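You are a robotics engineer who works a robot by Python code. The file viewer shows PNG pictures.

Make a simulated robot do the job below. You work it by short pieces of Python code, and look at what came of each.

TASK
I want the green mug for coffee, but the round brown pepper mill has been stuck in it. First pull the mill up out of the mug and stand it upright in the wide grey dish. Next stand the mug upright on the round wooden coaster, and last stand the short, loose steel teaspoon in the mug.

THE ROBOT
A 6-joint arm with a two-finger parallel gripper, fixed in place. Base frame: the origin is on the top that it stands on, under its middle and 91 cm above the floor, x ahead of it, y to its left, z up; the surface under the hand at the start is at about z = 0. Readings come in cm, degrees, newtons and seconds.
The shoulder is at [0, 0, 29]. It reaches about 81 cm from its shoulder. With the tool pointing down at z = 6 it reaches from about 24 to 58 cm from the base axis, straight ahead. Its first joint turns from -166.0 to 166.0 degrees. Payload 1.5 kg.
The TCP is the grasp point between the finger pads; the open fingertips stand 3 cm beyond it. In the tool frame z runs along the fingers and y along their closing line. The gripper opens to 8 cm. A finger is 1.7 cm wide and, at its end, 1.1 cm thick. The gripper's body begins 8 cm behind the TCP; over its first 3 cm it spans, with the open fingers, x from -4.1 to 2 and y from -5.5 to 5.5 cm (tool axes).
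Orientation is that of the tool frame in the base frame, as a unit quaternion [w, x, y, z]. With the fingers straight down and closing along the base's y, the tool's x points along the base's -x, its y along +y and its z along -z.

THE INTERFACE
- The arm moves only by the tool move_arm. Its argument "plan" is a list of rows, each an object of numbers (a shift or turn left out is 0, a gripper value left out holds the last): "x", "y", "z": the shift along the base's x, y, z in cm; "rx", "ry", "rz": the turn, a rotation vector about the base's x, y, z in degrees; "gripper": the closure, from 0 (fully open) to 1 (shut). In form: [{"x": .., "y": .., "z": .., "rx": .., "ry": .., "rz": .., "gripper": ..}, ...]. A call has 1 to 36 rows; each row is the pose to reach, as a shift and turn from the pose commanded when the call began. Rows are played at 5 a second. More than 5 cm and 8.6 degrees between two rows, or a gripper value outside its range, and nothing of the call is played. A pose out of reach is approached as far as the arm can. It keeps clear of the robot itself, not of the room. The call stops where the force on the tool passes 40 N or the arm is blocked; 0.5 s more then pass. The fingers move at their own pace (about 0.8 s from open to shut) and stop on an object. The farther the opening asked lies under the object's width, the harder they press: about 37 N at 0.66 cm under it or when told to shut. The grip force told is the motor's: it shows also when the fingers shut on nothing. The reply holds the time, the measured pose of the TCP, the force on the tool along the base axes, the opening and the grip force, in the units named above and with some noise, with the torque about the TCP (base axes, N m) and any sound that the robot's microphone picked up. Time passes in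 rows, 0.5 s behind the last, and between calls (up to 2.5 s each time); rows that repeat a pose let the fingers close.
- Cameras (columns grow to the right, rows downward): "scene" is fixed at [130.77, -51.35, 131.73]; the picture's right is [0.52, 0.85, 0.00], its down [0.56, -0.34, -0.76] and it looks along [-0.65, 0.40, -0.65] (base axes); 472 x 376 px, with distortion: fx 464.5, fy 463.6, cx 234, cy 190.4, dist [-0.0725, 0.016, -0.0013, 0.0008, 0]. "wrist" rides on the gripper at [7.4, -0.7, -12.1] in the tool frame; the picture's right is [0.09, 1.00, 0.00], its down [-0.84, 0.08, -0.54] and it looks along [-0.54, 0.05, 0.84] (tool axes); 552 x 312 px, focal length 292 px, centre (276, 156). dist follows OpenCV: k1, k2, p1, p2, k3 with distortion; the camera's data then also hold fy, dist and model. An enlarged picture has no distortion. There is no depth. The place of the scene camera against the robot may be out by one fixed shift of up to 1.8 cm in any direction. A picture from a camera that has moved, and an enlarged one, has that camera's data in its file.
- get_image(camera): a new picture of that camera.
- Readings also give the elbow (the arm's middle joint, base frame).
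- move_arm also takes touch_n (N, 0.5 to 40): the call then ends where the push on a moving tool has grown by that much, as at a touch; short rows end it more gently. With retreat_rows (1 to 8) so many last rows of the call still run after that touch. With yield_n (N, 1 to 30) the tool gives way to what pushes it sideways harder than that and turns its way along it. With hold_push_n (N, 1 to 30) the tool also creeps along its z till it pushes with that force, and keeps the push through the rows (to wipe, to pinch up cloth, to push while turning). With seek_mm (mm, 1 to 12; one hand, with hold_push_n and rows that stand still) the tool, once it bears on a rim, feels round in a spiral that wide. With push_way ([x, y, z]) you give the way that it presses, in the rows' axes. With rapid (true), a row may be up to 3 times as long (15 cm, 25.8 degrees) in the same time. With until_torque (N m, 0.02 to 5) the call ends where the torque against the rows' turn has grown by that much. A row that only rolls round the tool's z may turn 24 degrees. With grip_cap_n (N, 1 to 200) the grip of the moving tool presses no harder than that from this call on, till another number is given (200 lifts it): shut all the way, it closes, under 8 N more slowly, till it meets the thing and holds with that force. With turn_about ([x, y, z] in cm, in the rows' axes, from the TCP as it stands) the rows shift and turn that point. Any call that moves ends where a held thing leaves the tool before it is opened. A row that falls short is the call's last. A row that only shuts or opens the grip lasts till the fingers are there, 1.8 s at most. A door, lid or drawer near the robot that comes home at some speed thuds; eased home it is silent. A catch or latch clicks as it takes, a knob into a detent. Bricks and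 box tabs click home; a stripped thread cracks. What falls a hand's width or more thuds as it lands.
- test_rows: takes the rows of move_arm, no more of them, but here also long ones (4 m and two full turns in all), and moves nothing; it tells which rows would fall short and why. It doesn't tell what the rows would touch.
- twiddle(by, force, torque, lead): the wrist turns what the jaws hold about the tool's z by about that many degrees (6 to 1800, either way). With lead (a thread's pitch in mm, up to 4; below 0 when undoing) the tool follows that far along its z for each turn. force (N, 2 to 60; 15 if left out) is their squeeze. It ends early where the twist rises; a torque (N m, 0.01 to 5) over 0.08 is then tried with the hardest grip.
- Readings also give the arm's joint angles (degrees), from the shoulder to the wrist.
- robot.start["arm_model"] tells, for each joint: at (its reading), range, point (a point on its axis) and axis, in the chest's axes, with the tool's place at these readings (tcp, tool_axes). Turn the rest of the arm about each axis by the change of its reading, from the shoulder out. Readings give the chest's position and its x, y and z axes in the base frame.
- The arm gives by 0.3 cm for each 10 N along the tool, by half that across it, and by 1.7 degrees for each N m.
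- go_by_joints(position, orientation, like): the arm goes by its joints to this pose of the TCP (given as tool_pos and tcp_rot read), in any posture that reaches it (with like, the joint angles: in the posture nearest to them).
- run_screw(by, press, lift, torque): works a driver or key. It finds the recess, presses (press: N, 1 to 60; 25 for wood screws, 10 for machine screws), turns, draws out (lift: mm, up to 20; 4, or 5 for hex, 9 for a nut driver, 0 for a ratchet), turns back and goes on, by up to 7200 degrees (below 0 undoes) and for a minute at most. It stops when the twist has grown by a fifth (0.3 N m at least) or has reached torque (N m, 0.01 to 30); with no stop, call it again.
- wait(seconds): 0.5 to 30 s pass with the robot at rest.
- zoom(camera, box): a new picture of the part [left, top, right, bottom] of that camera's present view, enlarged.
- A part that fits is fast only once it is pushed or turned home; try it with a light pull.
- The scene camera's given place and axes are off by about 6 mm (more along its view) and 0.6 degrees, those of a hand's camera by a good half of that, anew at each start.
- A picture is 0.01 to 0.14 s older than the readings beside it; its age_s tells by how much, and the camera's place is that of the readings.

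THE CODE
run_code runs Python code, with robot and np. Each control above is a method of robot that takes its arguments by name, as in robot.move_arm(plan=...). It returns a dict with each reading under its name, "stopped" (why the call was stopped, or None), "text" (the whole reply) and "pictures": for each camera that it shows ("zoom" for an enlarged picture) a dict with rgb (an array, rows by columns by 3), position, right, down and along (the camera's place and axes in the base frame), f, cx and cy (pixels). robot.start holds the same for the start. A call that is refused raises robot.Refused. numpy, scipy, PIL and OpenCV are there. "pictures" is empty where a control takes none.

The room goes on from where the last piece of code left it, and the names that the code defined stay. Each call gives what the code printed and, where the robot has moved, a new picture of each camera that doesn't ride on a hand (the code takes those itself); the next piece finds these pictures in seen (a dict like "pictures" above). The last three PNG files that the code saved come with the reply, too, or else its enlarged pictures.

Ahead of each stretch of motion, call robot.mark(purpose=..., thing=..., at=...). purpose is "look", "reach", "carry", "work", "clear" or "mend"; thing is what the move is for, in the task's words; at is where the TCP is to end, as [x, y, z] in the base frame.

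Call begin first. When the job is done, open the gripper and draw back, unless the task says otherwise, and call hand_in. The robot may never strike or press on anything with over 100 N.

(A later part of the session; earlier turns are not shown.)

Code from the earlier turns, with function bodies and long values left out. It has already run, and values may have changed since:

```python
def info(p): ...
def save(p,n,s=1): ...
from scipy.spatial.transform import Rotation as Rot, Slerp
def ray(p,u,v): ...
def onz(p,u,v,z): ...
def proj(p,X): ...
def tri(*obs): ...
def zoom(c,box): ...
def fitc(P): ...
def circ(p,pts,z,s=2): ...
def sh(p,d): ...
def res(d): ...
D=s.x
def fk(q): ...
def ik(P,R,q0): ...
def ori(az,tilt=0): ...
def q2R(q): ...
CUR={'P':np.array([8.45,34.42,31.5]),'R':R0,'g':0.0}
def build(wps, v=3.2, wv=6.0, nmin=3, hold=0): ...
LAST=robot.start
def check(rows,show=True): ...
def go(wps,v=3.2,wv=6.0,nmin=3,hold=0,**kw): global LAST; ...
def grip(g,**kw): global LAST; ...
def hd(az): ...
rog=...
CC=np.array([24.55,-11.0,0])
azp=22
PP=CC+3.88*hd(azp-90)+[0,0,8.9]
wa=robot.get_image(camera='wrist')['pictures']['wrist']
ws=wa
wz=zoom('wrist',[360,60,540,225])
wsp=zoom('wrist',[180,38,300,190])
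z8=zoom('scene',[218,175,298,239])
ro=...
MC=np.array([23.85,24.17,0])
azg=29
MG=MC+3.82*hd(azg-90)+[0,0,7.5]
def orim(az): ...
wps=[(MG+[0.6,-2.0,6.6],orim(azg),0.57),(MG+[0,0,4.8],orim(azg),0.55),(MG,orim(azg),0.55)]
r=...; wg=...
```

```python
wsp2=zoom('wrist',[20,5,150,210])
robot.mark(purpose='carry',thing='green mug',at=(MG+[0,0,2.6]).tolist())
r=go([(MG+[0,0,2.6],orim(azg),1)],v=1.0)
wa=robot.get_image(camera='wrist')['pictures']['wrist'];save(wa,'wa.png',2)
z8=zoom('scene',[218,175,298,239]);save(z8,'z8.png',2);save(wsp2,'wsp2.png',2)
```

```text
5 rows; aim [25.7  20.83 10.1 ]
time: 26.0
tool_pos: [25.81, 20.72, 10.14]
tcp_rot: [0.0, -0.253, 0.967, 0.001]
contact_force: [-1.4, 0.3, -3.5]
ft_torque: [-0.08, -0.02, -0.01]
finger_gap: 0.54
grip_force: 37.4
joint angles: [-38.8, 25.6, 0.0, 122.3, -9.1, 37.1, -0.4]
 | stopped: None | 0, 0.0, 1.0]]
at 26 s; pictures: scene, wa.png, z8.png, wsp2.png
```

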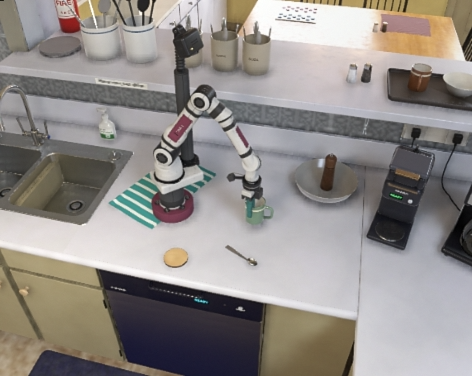

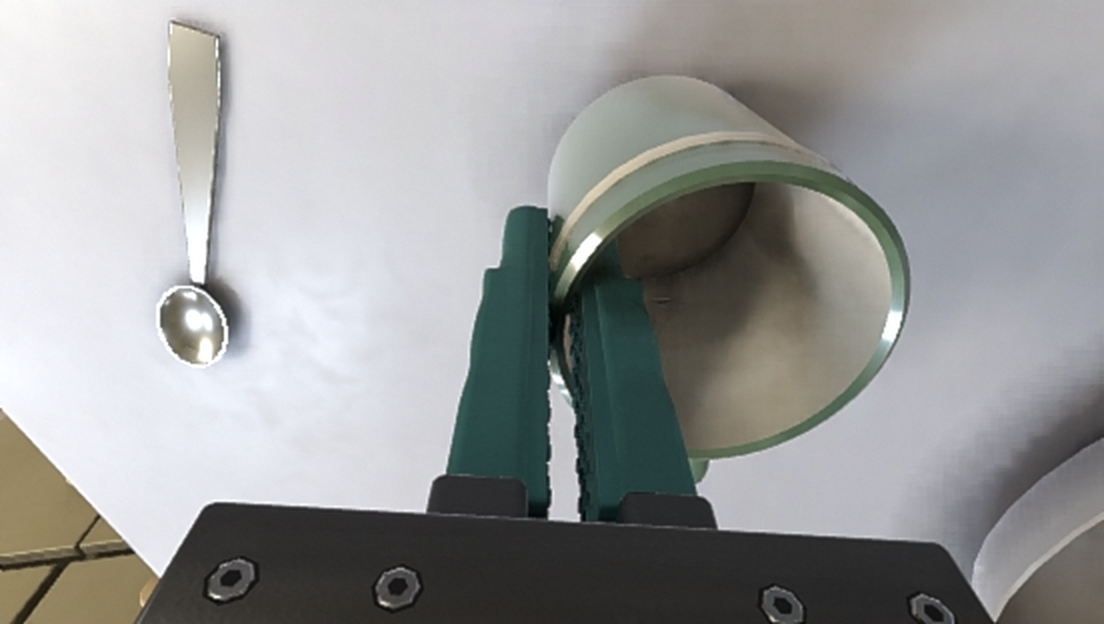

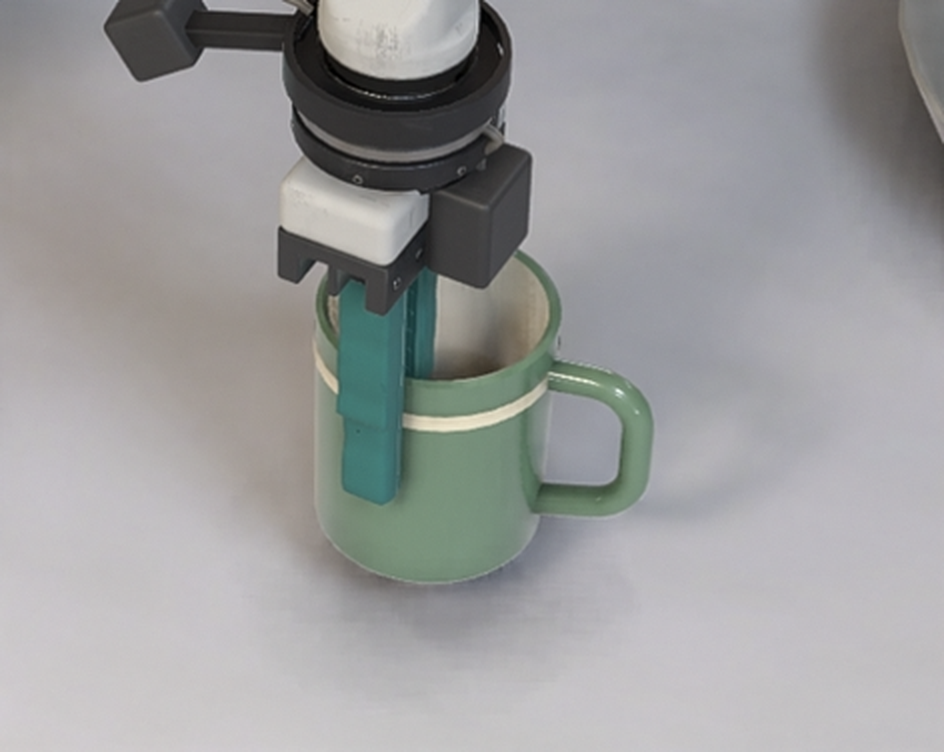

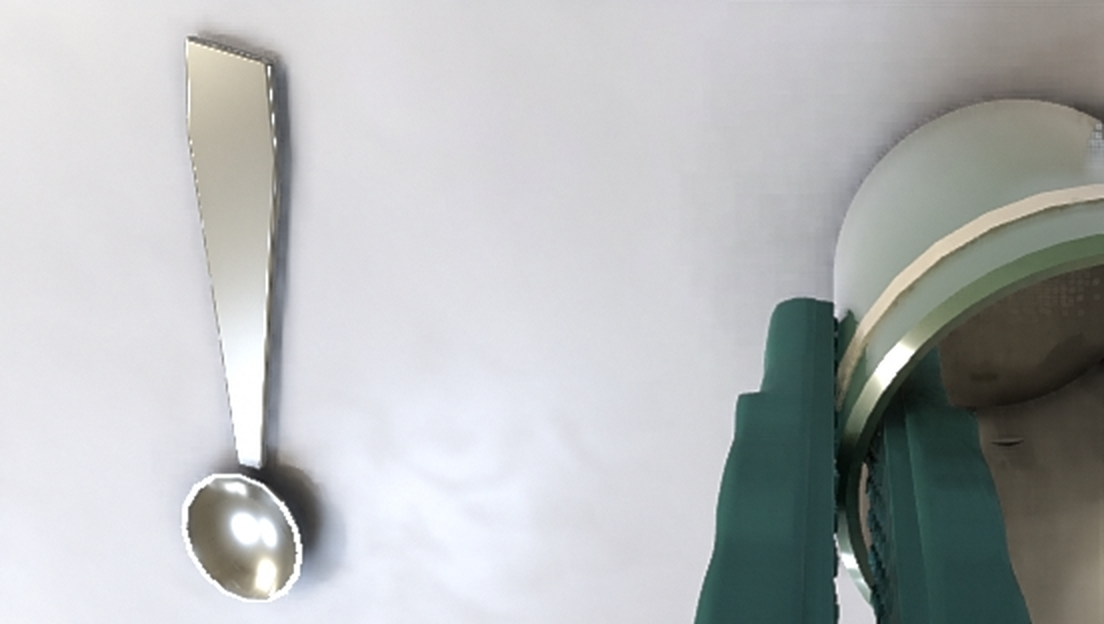

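```python
azp=22
def orim(az,t=1.7): return Rot.from_rotvec(hd(az)*t,degrees=True)*ori(az)
PP=CC+3.85*hd(azp-90)+[0,0,8.3]
wps=[([27.2,13,11.8],orim(27,1),1),([28,0,12],orim(24,1.4),1),(PP+[0.3,2.0,2.9],orim(azp),1),(PP+[0,0,2.0],orim(azp),1)]
robot.mark(purpose='carry',thing='green mug',at=PP.tolist())
r=go(wps,v=2.8)
wa=robot.get_image(camera='wrist')['pictures']['wrist'];save(wa,'wa.png',2)
wz=zoom('wrist',[250,15,410,125]);save(wz,'wz.png',2)
z8=zoom('scene',[135,210,215,274]);save(z8,'z8.png',2)
```

```text
15 rows; aim [ 25.99 -14.57  10.3 ]
time: 29.6
tool_pos: [25.91, -14.61, 10.18]
tcp_rot: [-0.003, -0.19, 0.982, 0.013]
contact_force: [0.3, -0.5, -3.2]
ft_torque: [-0.12, -0.05, 0.01]
finger_gap: 0.54
grip_force: 37.7
joint angles: [30.0, 22.1, 0.0, 128.8, -7.2, 35.2, -62.6]
 | stopped: None | 0, 0.0, 1.0]]
at 30 s; pictures: scene, wa.png, wz.png, z8.png
```

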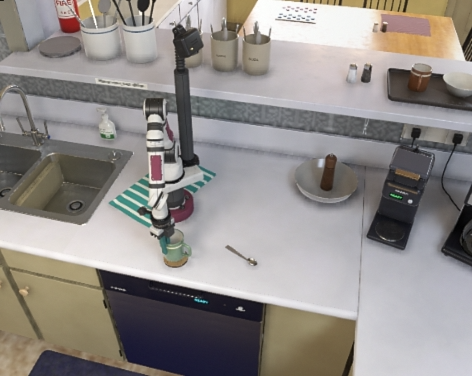

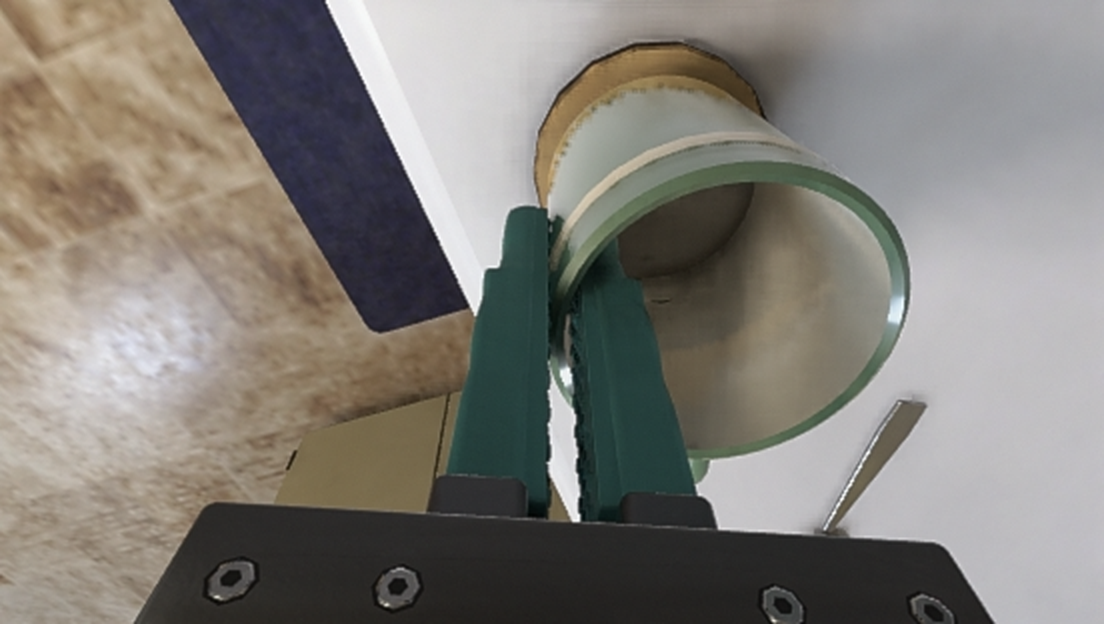

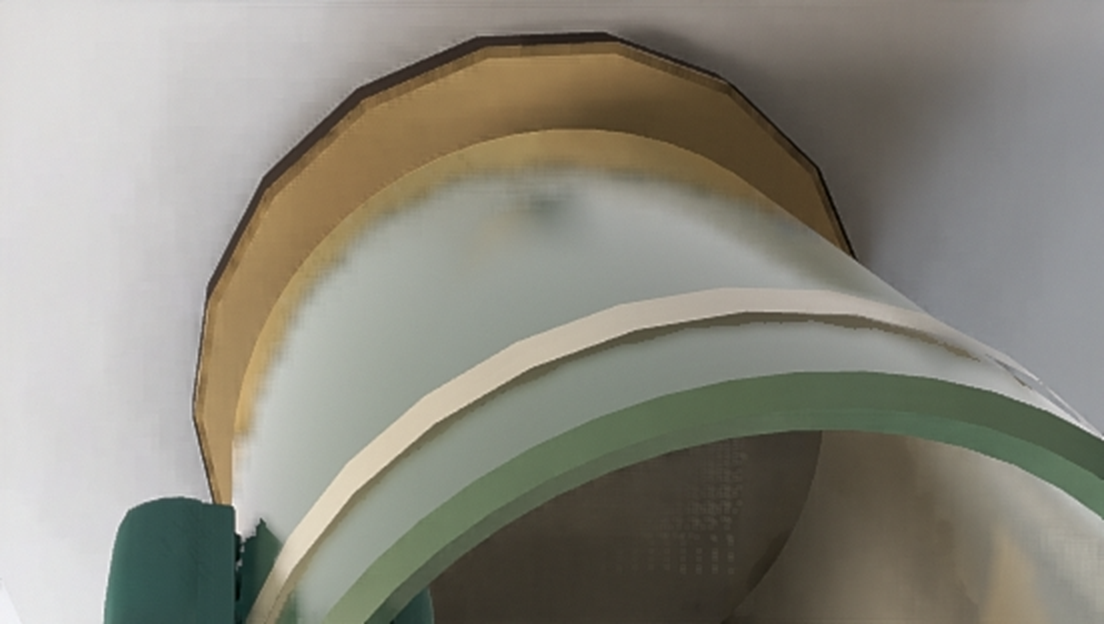

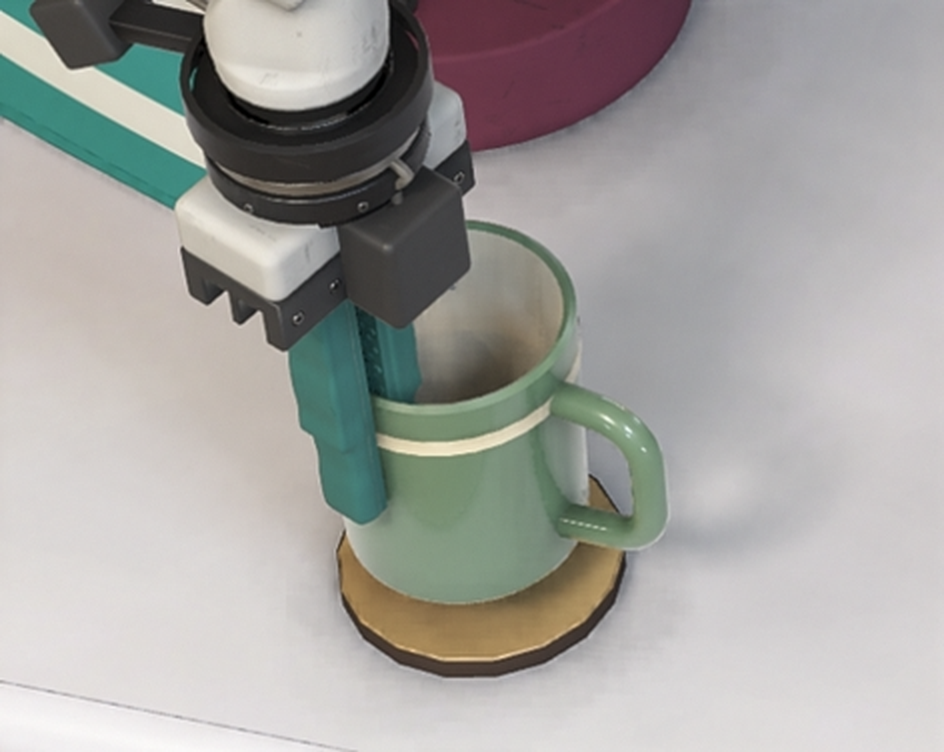

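```python
print('coaster w',circ(wz,[(194,415),(209,299),(266,190),(362,100),(480,47),(609,42),(727,84),(816,167)],0.7))
print('mug bot w',circ(wz,[(238,400),(262,325),(320,243),(400,178),(480,141),(565,129),(640,138),(700,163)],2.65))
print('mug bot s',circ(sh(z8,D),[(350,545),(375,577),(410,597),(455,604),(500,597),(545,577),(575,547)],2.6))
print('rim w',circ(wa,[(552,310),(575,250),(625,203),(690,171),(760,161),(830,173),(880,210),(908,265),(905,320),(875,378),(820,424),(760,449),(700,457),(562,390)],11.3))
print('spoon end', tri((wsp,594/2,41/2),(wsp2,188/2,40/2),(wa,899/2,401/2)),tri((wsp,661/2,69/2),(wsp2,268/2,66/2),(wa,926/2,403/2)))
print('spoon neck', tri((wsp,496/2,445/2),(wsp2,250/2,464/2)),'tip',tri((wsp,455/2,584/2),(wsp2,258/2,602/2)))
for p,pts in((wsp,[(594,41),(661,69),(561,128),(635,158),(485,442),(507,448)]),(wsp2,[(188,40),(268,66),(188,135),(273,160),(239,462),(262,466)])):
    print([onz(p,u/2,v/2,.3) for u,v in pts])
```

```text
coaster w (array([ 24.34, -10.95]), np.float64(4.47), np.float64(0.007))
mug bot w (array([ 24.38, -11.21]), np.float64(3.72), np.float64(0.013))
mug bot s (array([ 24.57, -11.26]), np.float64(3.78), np.float64(0.016))
rim w (array([ 24.46, -11.  ]), np.float64(4.05), np.float64(0.037))
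spoon end (array([29.04,  7.3 , -0.12]), [np.float64(0.1533461081142126), np.float64(0.11530119107207304), np.float64(0.04507240926372388)]) (array([28.6 ,  8.77, -0.15]), [np.float64(0.12211088635409678), np.float64(0.13813008022315898), np.float64(0.021354942570576577)])
spoon neck (array([38.74, 11.15, -0.06]), [np.float64(0.10594317786506176), np.float64(0.10594317786505833)]) tip (array([43.07, 12.68,  0.27]), [np.float64(0.1618324050483061), np.float64(0.1618324050483054)])
[array([28.82,  7.18,  0.3 ]), array([28.4 ,  8.63,  0.3 ]), array([30.75,  7.68,  0.3 ]), array([30.29,  9.35,  0.3 ]), array([38.52, 10.72,  0.3 ]), array([38.33, 11.27,  0.3 ])]
[array([28.93,  7.57,  0.3 ]), array([28.53,  8.99,  0.3 ]), array([30.83,  8.  ,  0.3 ]), array([30.35,  9.6 ,  0.3 ]), array([38.61, 11.04,  0.3 ]), array([38.41, 11.56,  0.3 ])]
at 30 s; pictures: none, as the robot has not moved
```

```python
r=go([(PP+[0.02,0.2,0.6],orim(azp,2.0),1),(PP+[0.02,0.2,-0.8],orim(azp,2.0),1)],v=0.35,touch_n=3.0)
z8=zoom('scene',[135,210,215,274]);save(z8,'z8.png',2)
wa=robot.get_image(camera='wrist')['pictures']['wrist'];save(wa,'wa.png',2)
```

```text
11 rows; aim [ 26.01 -14.37   7.5 ]
time: 31.8
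tool_pos: [26.07, -14.49, 8.44]
tcp_rot: [-0.004, -0.191, 0.981, 0.017]
contact_force: [0.3, -1.1, -2.5]
ft_torque: [-0.1, -0.01, -0.01]
finger_gap: 0.54
grip_force: 37.4
joint angles: [30.0, 25.2, 0.0, 129.1, -5.3, 31.6, -62.5]
 | stopped: stopped in row 9: the force on the tool changed by as much as was asked; the commanded pose now lies on the row's line, as far along as the tool got | 0, 0.0, 1.0]]
stopped in row 9: the force on the tool changed by as much as was asked; the commanded pose now lies on the row's line, as far along as the tool got
at 32 s; pictures: scene, z8.png, wa.png
```

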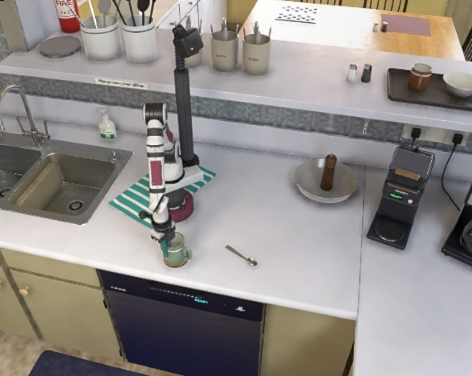

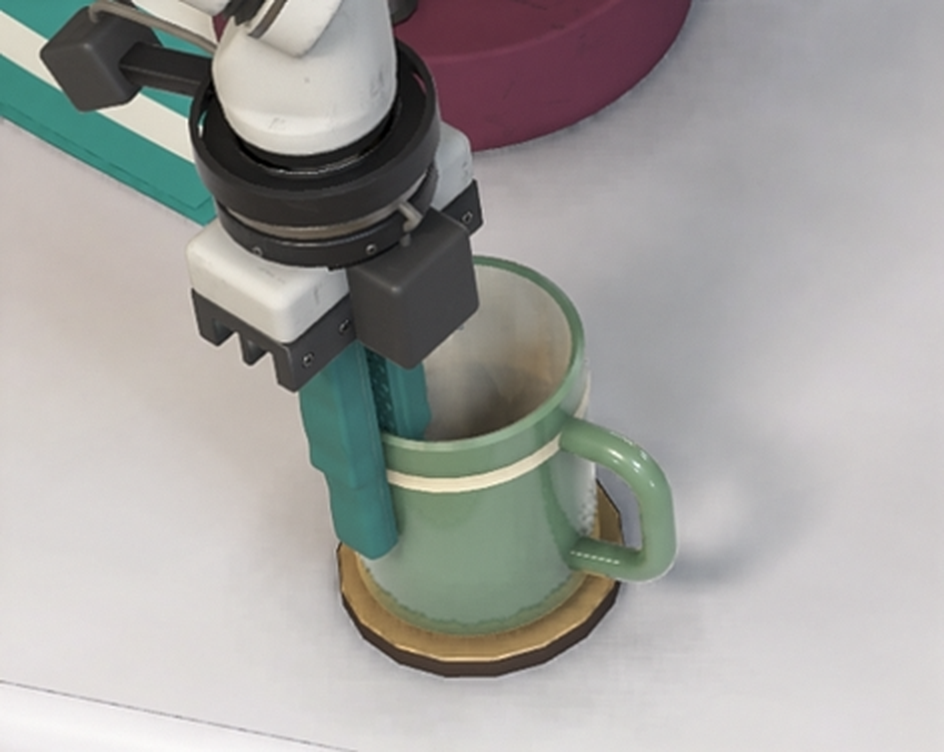

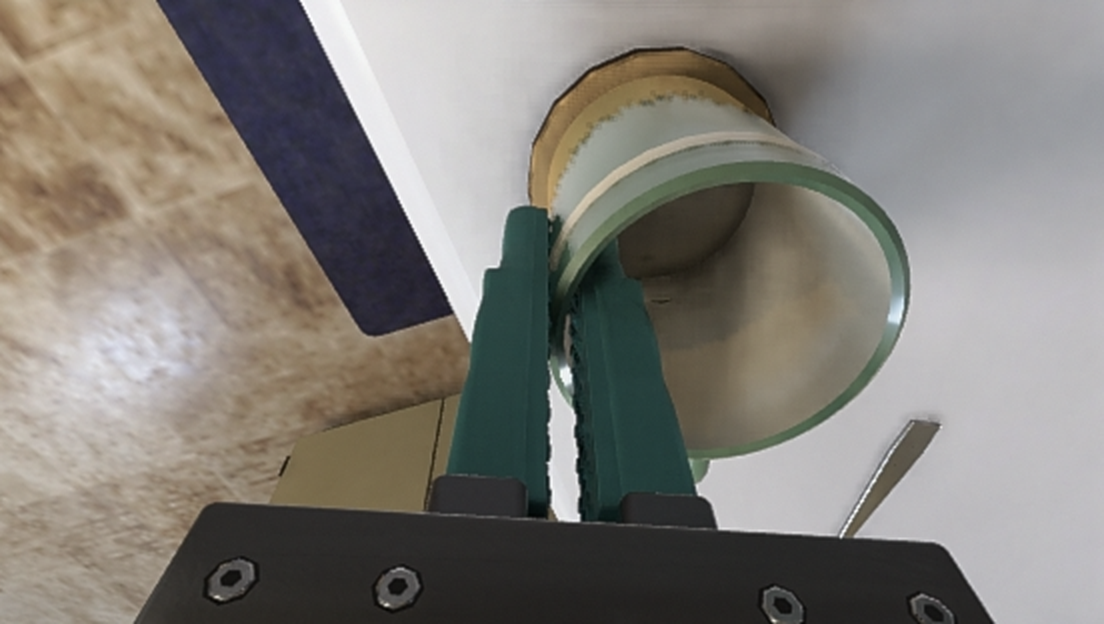

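```python
P0=CUR['P'].copy()
robot.mark(purpose='clear',thing='green mug',at=(P0+[0,0,6]).tolist())
r=grip(0.6)
azs=17.8
SE=np.array([28.7,8.05,0]);SG=SE+2.0*hd(azs)
robot.mark(purpose='reach',thing='steel teaspoon',at=(SG+[0,0,3.05]).tolist())
wps=[(P0+[0.05,0.1,5.0],orim(22,1),0.6),([27.6,-9.5,15.4],ori(21),0.58),([29.6,-1.5,13.6],ori(19),0.56),(SG+[-0.1,-1.2,8.0],ori(azs),0.55),(SG+[0,0,5.2],ori(azs),0.55)]
check(build(wps,v=2.8))
r=go(wps,v=2.8)
wa=robot.get_image(camera='wrist')['pictures']['wrist'];save(wa,'wa.png',2)
wz=zoom('wrist',[200,50,360,150]);save(wz,'wz.png',2)
z8=zoom('scene',[150,190,275,285]);save(z8,'z8.png',2)
```

```text
time: 32.6
tool_pos: [26.07, -14.5, 8.44]
tcp_rot: [-0.004, -0.191, 0.981, 0.017]
contact_force: [0.1, 0.7, 0.7]
mean force: [-0.06, 0.13, -0.78]
ft_torque: [0.0, 0.01, -0.01]
finger_gap: 3.25
grip_force: 0.0
 None | 0, 0.0, 1.0]]
[ 26.07 -14.49   9.62] [ 30.  23. 129.  -7.  34. -63.] 0.0
[ 26.09 -14.46  11.71] [ 30.  19. 128.  -8.  39. -63.] 0.0
[ 26.16 -14.28  13.74] [ 29.  16. 128. -10.  43. -63.] 0.0
[ 26.91 -11.86  15.01] [ 24.  13. 128. -11.  45. -57.] 0.0
[27.77 -8.9  15.38] [ 18.  12. 129. -12.  45. -50.] 0.0
[28.52 -6.24 15.  ] [ 12.  13. 129. -12.  45. -44.] 0.0
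[29.21 -3.57 14.27] [  7.  14. 129. -11.  43. -38.] 0.0
[29.67 -1.   13.43] [  2.  16. 129. -11.  41. -31.] 0.0
[29.98  1.64 12.33] [ -3.  18. 129. -10.  39. -25.] 0.0
[30.23  4.23 10.89] [ -8.  21. 128.  -9.  36. -19.] 0.0
[30.42  6.43  9.17] [-12.  25. 127.  -8.  32. -14.] 0.0
[30.53  7.78  7.49] [-14.  28. 126.  -7.  29. -11.] 0.0
[30.58  8.41  6.  ] [-15.  31. 126.  -7.  26.  -9.] 0.0
[30.6   8.66  5.2 ] [-16.  33. 126.  -6.  25.  -8.] 0.0
every row is in reach
14 rows; aim [30.6   8.66  5.2 ]
time: 35.8
tool_pos: [30.33, 8.79, 5.22]
tcp_rot: [0.001, -0.154, 0.988, 0.0]
contact_force: [0.1, 0.1, -0.1]
ft_torque: [-0.01, 0.0, 0.0]
finger_gap: 3.54
grip_force: 0.0
joint angles: [-16.1, 32.2, 0.0, 126.7, -6.5, 24.3, -7.5]
 | stopped: None | 0, 0.0, 1.0]]
at 36 s; pictures: scene, wa.png, wz.png, z8.png
```

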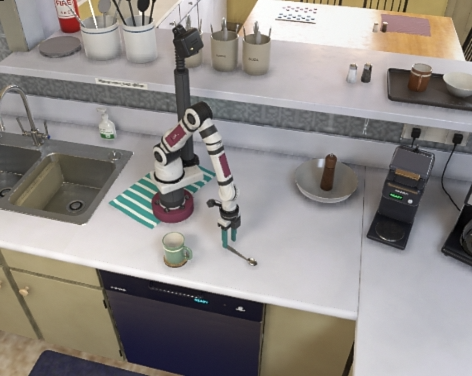

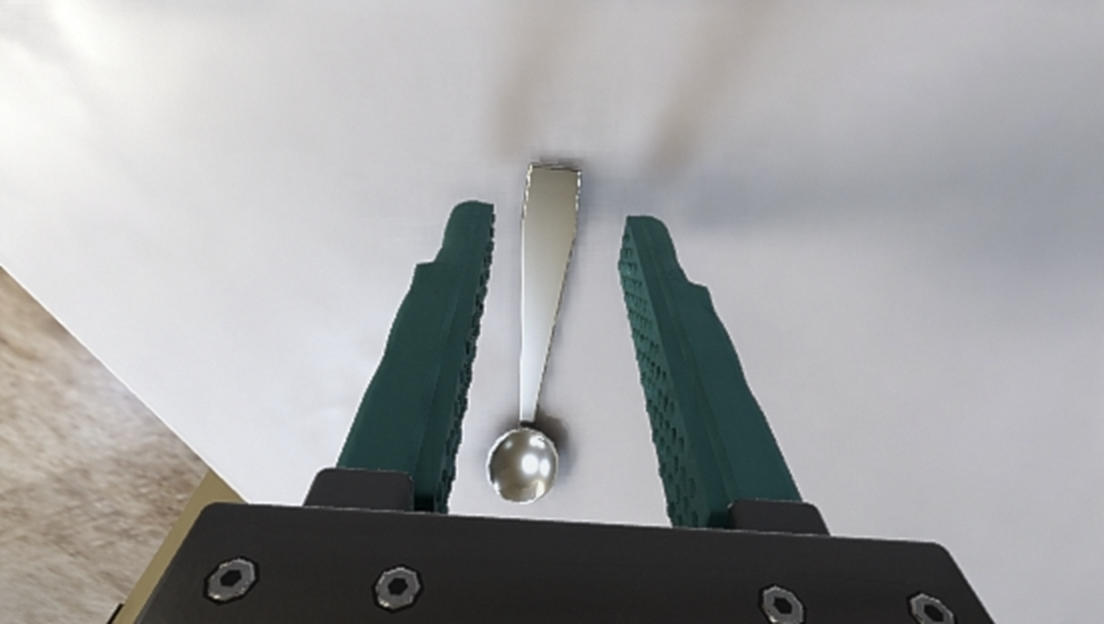

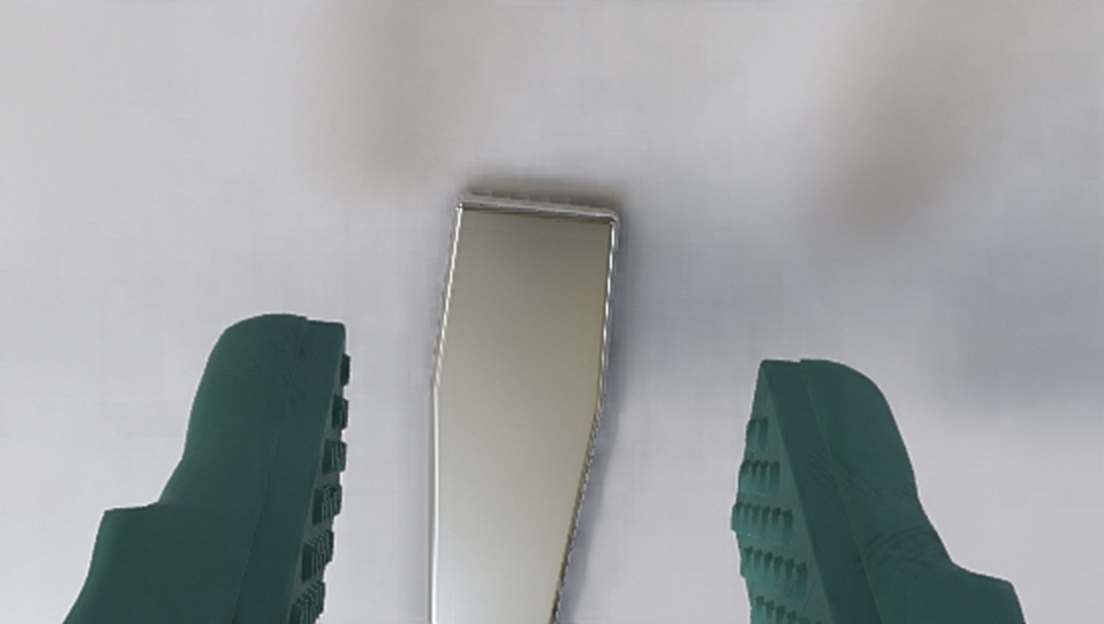

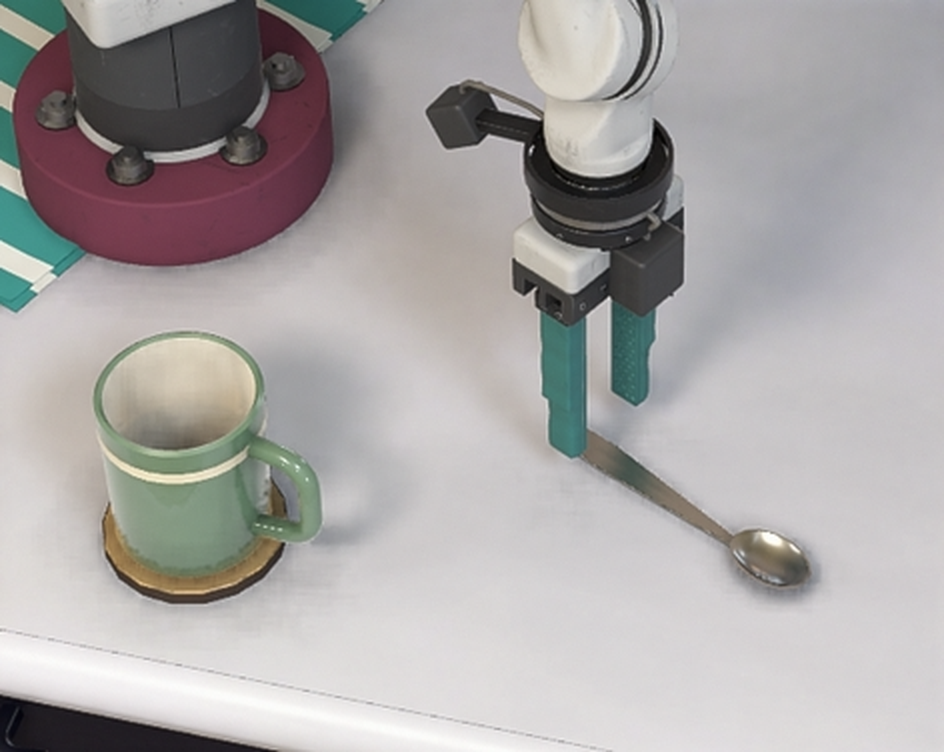

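```python
pts=[onz(wz,u/2,v/2,.3) for u,v in [(459,206),(614,221),(433,383),(602,404)]]+[onz(wa,527/2,420/2,.3),onz(wa,520/2,502/2,.8)]
print(pts)
SG=(pts[2]+pts[3])/2;d=pts[4]-(pts[0]+pts[1])/2;print(SG,np.degrees(np.arctan2(d[1],d[0])))
off=np.array(LAST['tool_pos'])-CUR['P'];CUR['P']=CUR['P']+0.7*off
tgt=np.r_[SG[:2],0]+0.1*hd(azs)
robot.mark(purpose='reach',thing='steel teaspoon',at=(tgt+[0,0,3.05]).tolist())
r=go([(tgt+[0,0,3.7],ori(azs),0.6),(tgt+[0,0,2.55],ori(azs),0.6)],v=0.35,touch_n=2.5)
wz=zoom('wrist',[200,70,360,170]);save(wz,'wz.png',2)
z8=zoom('scene',[205,220,275,276]);save(z8,'z8.png',2)
```

```text
[array([29.03,  7.47,  0.3 ]), array([28.58,  8.89,  0.3 ]), array([30.83,  7.91,  0.3 ]), array([30.37,  9.58,  0.3 ]), array([38.59, 11.18,  0.3 ]), array([42.66, 12.5 ,  0.8 ])]
[30.6   8.75  0.3 ] 17.009215481157863
10 rows; aim [30.7   8.78  2.55]
time: 38.2
tool_pos: [30.64, 8.6, 3.01]
tcp_rot: [0.002, -0.154, 0.988, 0.001]
contact_force: [0.2, -0.5, 0.4]
ft_torque: [0.04, 0.04, 0.02]
finger_gap: 3.24
grip_force: 0.0
joint angles: [-15.9, 36.8, 0.0, 125.2, -5.3, 20.6, -7.0]
 | stopped: stopped in row 9: the force on the tool changed by as much as was asked; the commanded pose now lies on the row's line, as far along as the tool got | 0, 0.0, 1.0]]
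stopped in row 9: the force on the tool changed by as much as was asked; the commanded pose now lies on the row's line, as far along as the tool got
at 38 s; pictures: scene, wz.png, z8.png
```

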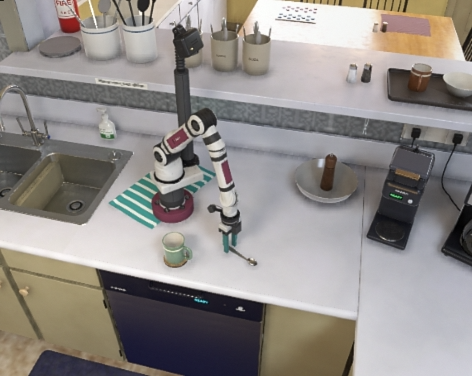

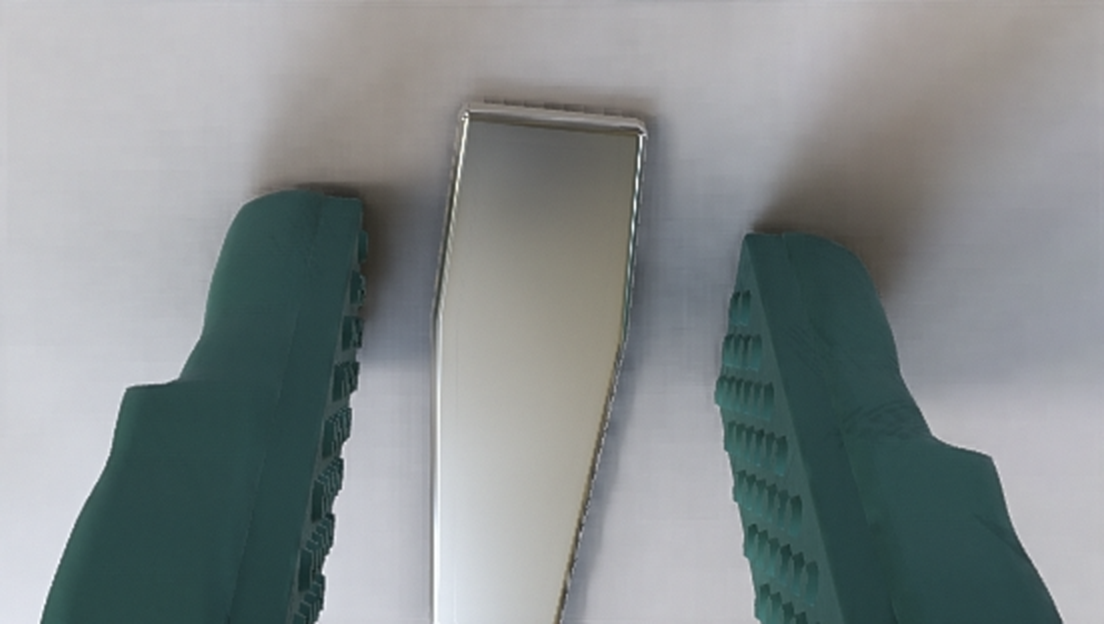

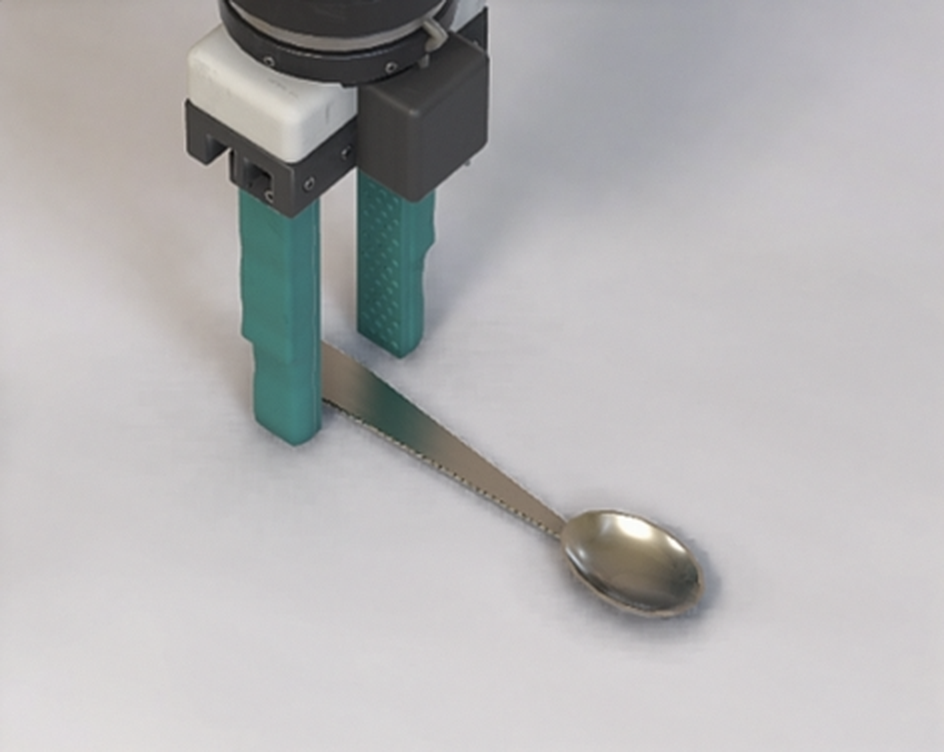

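```python
r=grip(1.0)
Ps=np.array(r['tool_pos']);Rs_=q2R(r['tcp_rot'])
wk=robot.get_image(camera='wrist')['pictures']['wrist'];save(wk,'wk.png',2)
if 1.2<r['finger_gap']<2.0:
    robot.mark(purpose='carry',thing='steel teaspoon',at=(CUR['P']+[0,0,3.5]).tolist())
    r=go([(CUR['P']+[0,0,3.5],CUR['R'],1)],v=1.3)
wa=robot.get_image(camera='wrist')['pictures']['wrist'];save(wa,'wa.png',2)
z8=zoom('scene',[150,205,275,285]);save(z8,'z8.png',2)
```

```text
time: 38.8
tool_pos: [30.64, 8.6, 3.01]
tcp_rot: [0.002, -0.154, 0.988, 0.001]
contact_force: [-0.2, -0.1, 0.1]
mean force: [0.35, 0.01, 0.8]
ft_torque: [0.04, -0.02, -0.01]
finger_gap: 1.64
grip_force: 36.7
 None | 0, 0.0, 1.0]]
5 rows; aim [30.64  8.6   6.51]
time: 40.2
tool_pos: [30.84, 8.73, 6.57]
tcp_rot: [0.001, -0.154, 0.988, 0.001]
contact_force: [0.0, 0.3, -0.7]
ft_torque: [-0.01, 0.03, -0.02]
finger_gap: 1.64
grip_force: 37.3
joint angles: [-15.9, 30.6, 0.0, 125.3, -7.2, 27.8, -8.8]
 | stopped: None | 0, 0.0, 1.0]]
at 40 s; pictures: scene, wk.png, wa.png, z8.png
```

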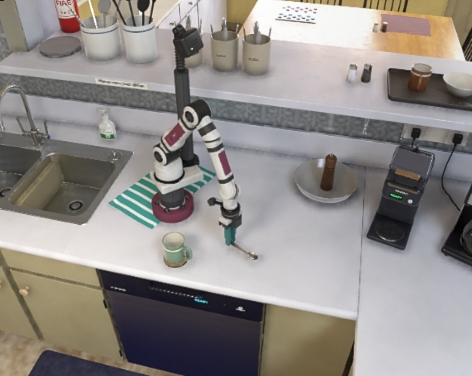

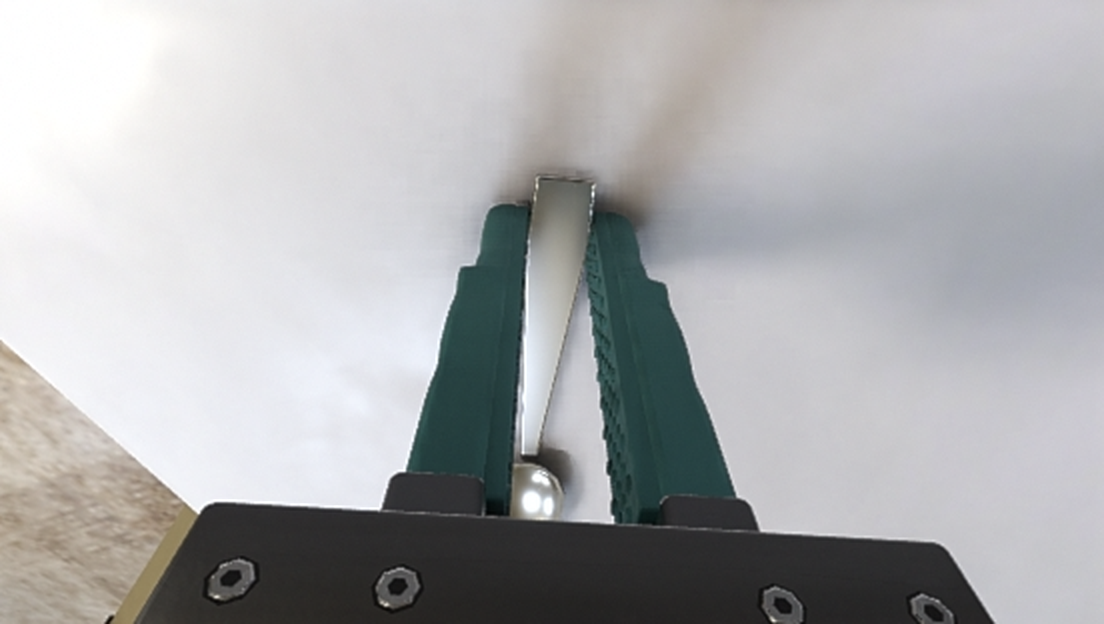

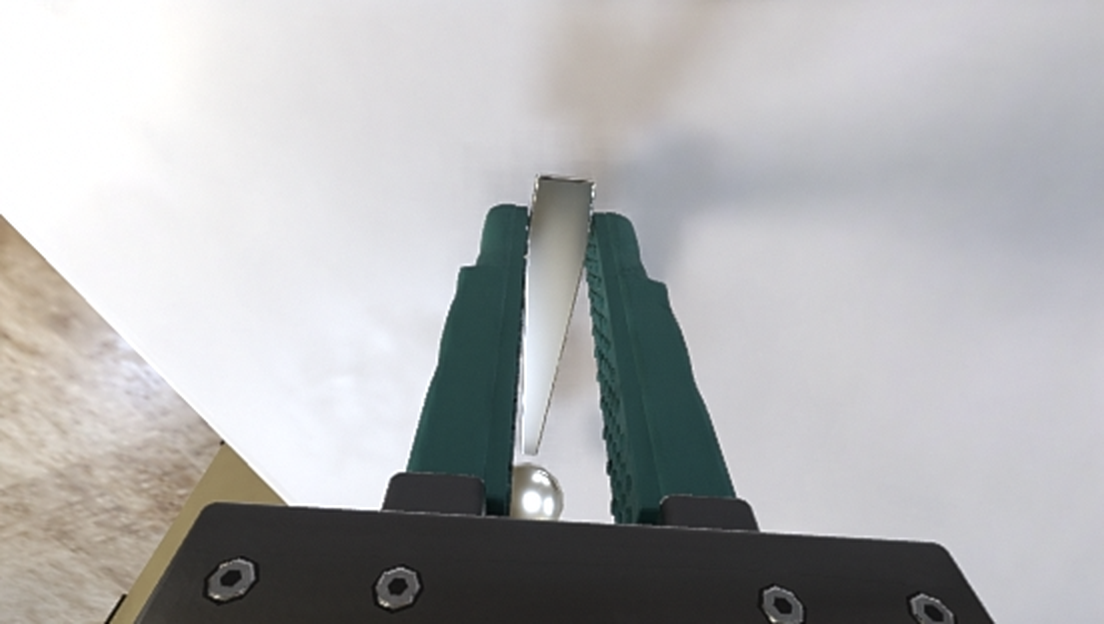

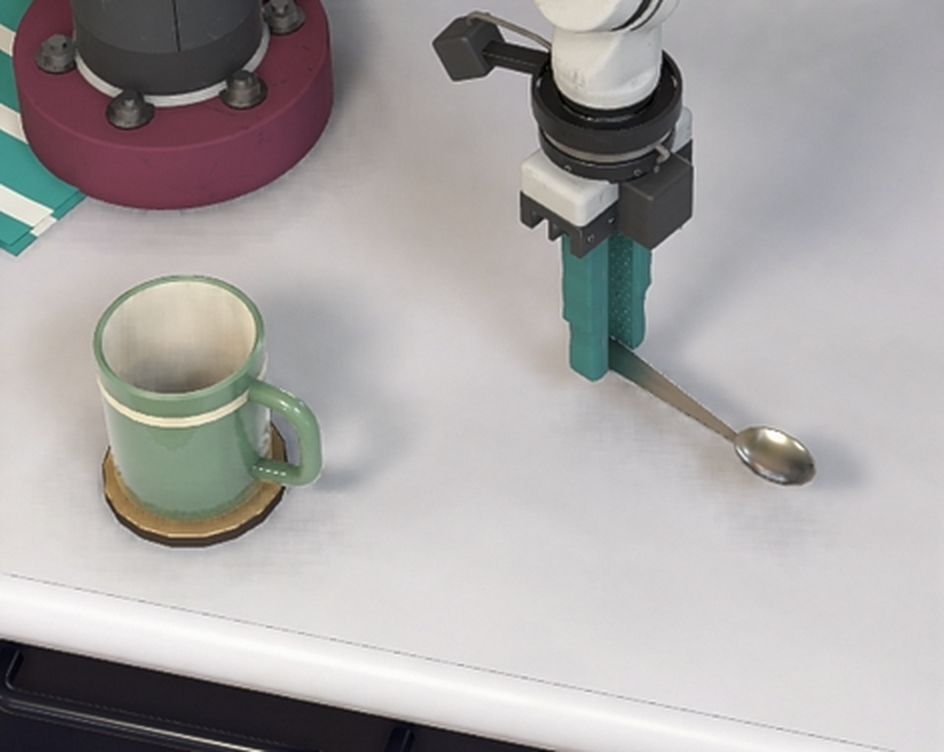

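```python
print(circ(sh(z8,D),[(94,342),(104,309),(135,285),(180,275),(225,284),(254,306),(265,338),(254,372),(222,394),(178,402),(133,393),(104,371)],9.45))
M2=np.array([24.5,-11.0,0]);azi=52;beta=67
Ri=ori(azi,-beta)
FIN=M2-1.85*hd(azi)+[0,0,13.8]
PRE=M2-2.2*hd(azi)+[0,0,23.8]
wps=[([29.6,5.0,14.5],ori(25,-16),1),([25.8,-5.5,23.6],ori(42,-48),1),(PRE+[0.3,1.2,0.8],ori(51,-65),1),(PRE,Ri,1)]
rows=build(wps,v=3.0,wv=6);check(rows)
for rr in rows:
    P=CUR['P']+[rr['x'],rr['y'],rr['z']];R=Rot.from_rotvec([rr['rx'],rr['ry'],rr['rz']],degrees=True)*CUR['R']
    t=P+R.apply([-12.65,0,2.2]);print(t,round(np.linalg.norm((t-M2)[:2]),1))
```

```text
(array([ 24.38, -10.91]), np.float64(4.08), np.float64(0.129))
[30.55  8.25  7.53] [-15.  29. 125.  -8.  32. -12.] 0.0
[30.35  7.51  9.52] [-14.  27. 122. -12.  42. -16.] 0.0
[30.    6.3  12.27] [-13.  25. 118. -17.  56. -23.] 0.0
[29.59  4.96 14.55] [-12.  25. 114. -23.  68. -29.] 0.0
[29.1   3.47 16.54] [-11.  24. 110. -29.  78. -35.] 0.0
[28.52  1.81 18.45] [-11.  24. 108. -35.  87. -41.] 0.0
[27.88  0.05 20.2 ] [-10.  24. 106. -41.  96. -47.] 0.0
[27.2  -1.78 21.7 ] [ -9.  25. 105. -48. 103. -52.] 0.0
[26.5  -3.64 22.86] [ -9.  25. 105. -55. 108. -57.] 0.0
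[25.81 -5.48 23.59] [ -8.  25. 106. -61. 112. -61.] 0.0
[25.08 -7.26 24.06] [ -8.  26. 107. -66. 114. -63.] 0.0
[24.32 -9.07 24.42] [ -8.  27. 110. -72. 116. -65.] 0.0
[ 23.69 -10.76  24.58] [ -7.  28. 112. -76. 116. -65.] 0.0
[ 23.32 -12.02  24.39] [ -6.  28. 114. -79. 115. -64.] 0.0
[ 23.15 -12.73  23.8 ] [ -6.  29. 115. -79. 114. -62.] 0.0
every row is in reach
[42.48 12.25  4.98] 29.4
[41.99 11.77  6.17] 28.7
[41.09 10.91  7.75] 27.5
[40.04  9.85  8.92] 26.0
[38.81  8.56  9.86] 24.2
[37.41  7.02 10.79] 22.2
[35.87  5.27 11.62] 19.9
[34.24  3.35 12.27] 17.3
[32.56  1.27 12.67] 14.7
[30.89 -0.91 12.73] 11.9
[29.18 -3.18 12.59] 9.1
[27.45 -5.63 12.45] 6.1
[26.08 -7.91 12.29] 3.5
[25.29 -9.54 11.95] 1.7
[ 24.94 -10.43  11.3 ] 0.7
at 40 s; pictures: scene
```

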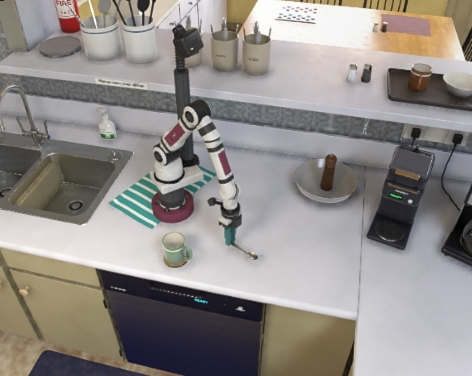

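```python
robot.mark(purpose='carry',thing='steel teaspoon',at=FIN.tolist())
CUR['P']=CUR['P']+0.5*(np.array(LAST['tool_pos'])-CUR['P'])
r=go(wps,v=2.7,wv=5.3)
wa=robot.get_image(camera='wrist')['pictures']['wrist'];save(wa,'wa.png',2)
z8=zoom('scene',[120,175,245,275]);save(z8,'z8.png',2)
P=np.array(r['tool_pos']);R=q2R(r['tcp_rot']);t=P+R.apply([-12.65,0,2.2]);print(t,proj(sh(z8,D),[t,P+R.apply([0,0,3])])*2)
```

```text
17 rows; aim [ 23.15 -12.73  23.8 ]
time: 44.1
tool_pos: [23.12, -12.73, 23.76]
tcp_rot: [-0.497, -0.367, 0.748, -0.243]
contact_force: [0.0, 0.1, -0.1]
ft_torque: [0.02, 0.0, -0.03]
finger_gap: 1.65
grip_force: 37.1
joint angles: [-5.9, 29.3, 0.0, 115.3, -79.3, 113.5, -62.2]
 | stopped: None | 0, 0.0, 1.0]]
[ 24.87 -10.44  11.25] [[417.51 463.38]
 [273.46 279.62]]
at 44 s; pictures: scene, wa.png, z8.png
```

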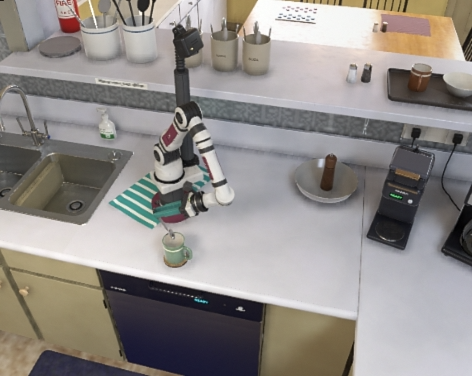

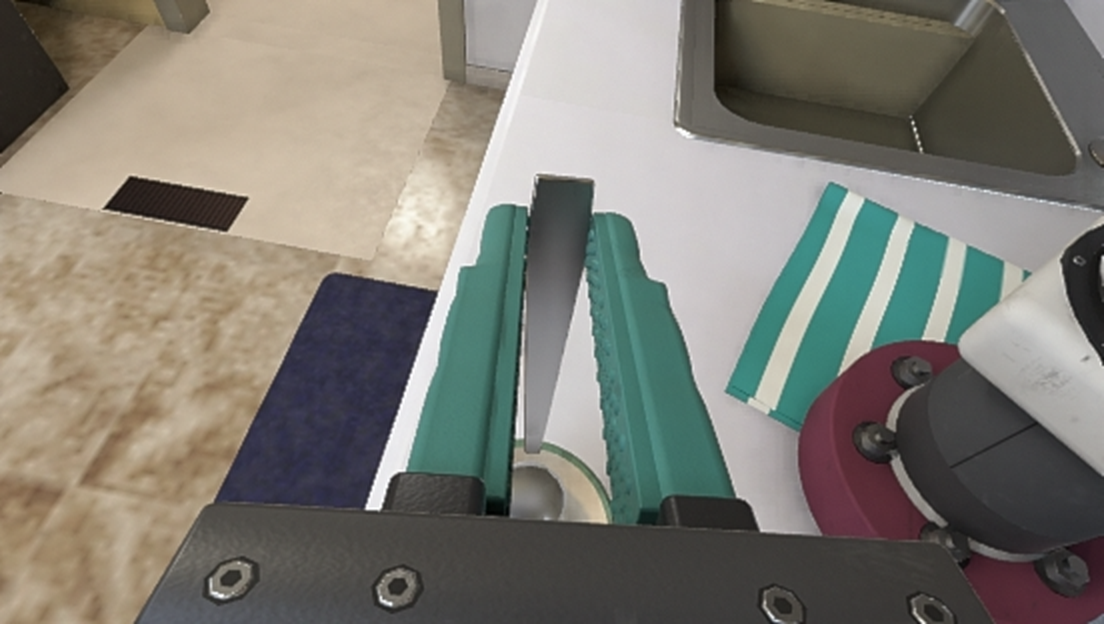

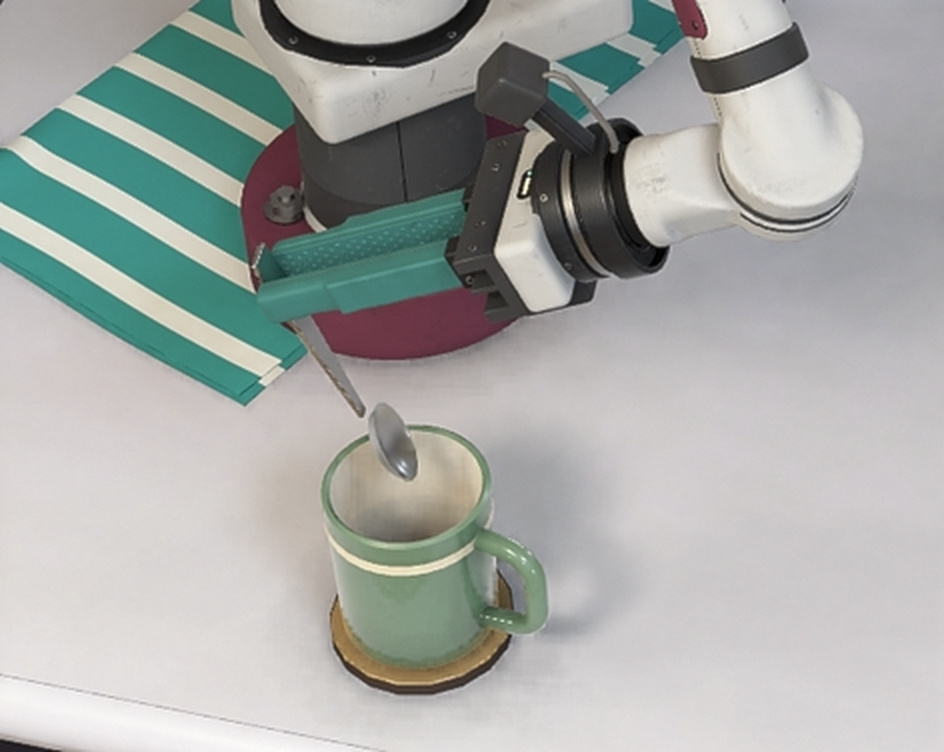

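```python
rp=[onz(wa,u/2,v/2,9.5) for u,v in [(520,438),(560,448),(595,477),(611,510)]]
dd=[np.linalg.norm((p-M2)[:2]) for p in rp];print(dd)
assert max(abs(np.array(dd)-4.04))<0.6
r=go([(FIN+[0,0,1.6],Ri,1)],v=2.0)
if not r['stopped']:
    r=go([(FIN+[0,0,-0.6],Ri,1)],v=0.25,touch_n=1.5)
wa=robot.get_image(camera='wrist')['pictures']['wrist'];save(wa,'wa.png',2)
z8=zoom('scene',[135,200,220,272]);save(z8,'z8.png',2)
```

```text
[np.float64(4.350161807583477), np.float64(4.298911547559283), np.float64(4.2356386225299225), np.float64(4.153494981139023)]
7 rows; aim [ 23.36 -12.46  15.4 ]
time: 45.8
tool_pos: [23.37, -12.24, 15.16]
tcp_rot: [-0.496, -0.367, 0.748, -0.243]
contact_force: [-0.3, -0.2, -1.5]
ft_torque: [0.01, 0.0, -0.03]
finger_gap: 1.65
grip_force: 37.2
joint angles: [-6.6, 43.4, 0.0, 114.2, -72.5, 100.4, -46.9]
 | stopped: None | 0, 0.0, 1.0]]
11 rows; aim [ 23.36 -12.46  13.2 ]
time: 47.7
tool_pos: [23.39, -12.26, 14.38]
tcp_rot: [-0.495, -0.368, 0.749, -0.242]
contact_force: [0.1, 0.2, -0.5]
ft_torque: [0.01, 0.02, -0.01]
finger_gap: 1.65
grip_force: 37.3
joint angles: [-6.5, 45.1, 0.0, 113.6, -72.2, 99.2, -45.8]
 | stopped: stopped in row 7: the force on the tool changed by as much as was asked; the commanded pose now lies on the row's line, as far along as the tool got | 0, 0.0, 1.0]]
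stopped in row 7: the force on the tool changed by as much as was asked; the commanded pose now lies on the row's line, as far along as the tool got
at 48 s; pictures: scene, wa.png, z8.png
```

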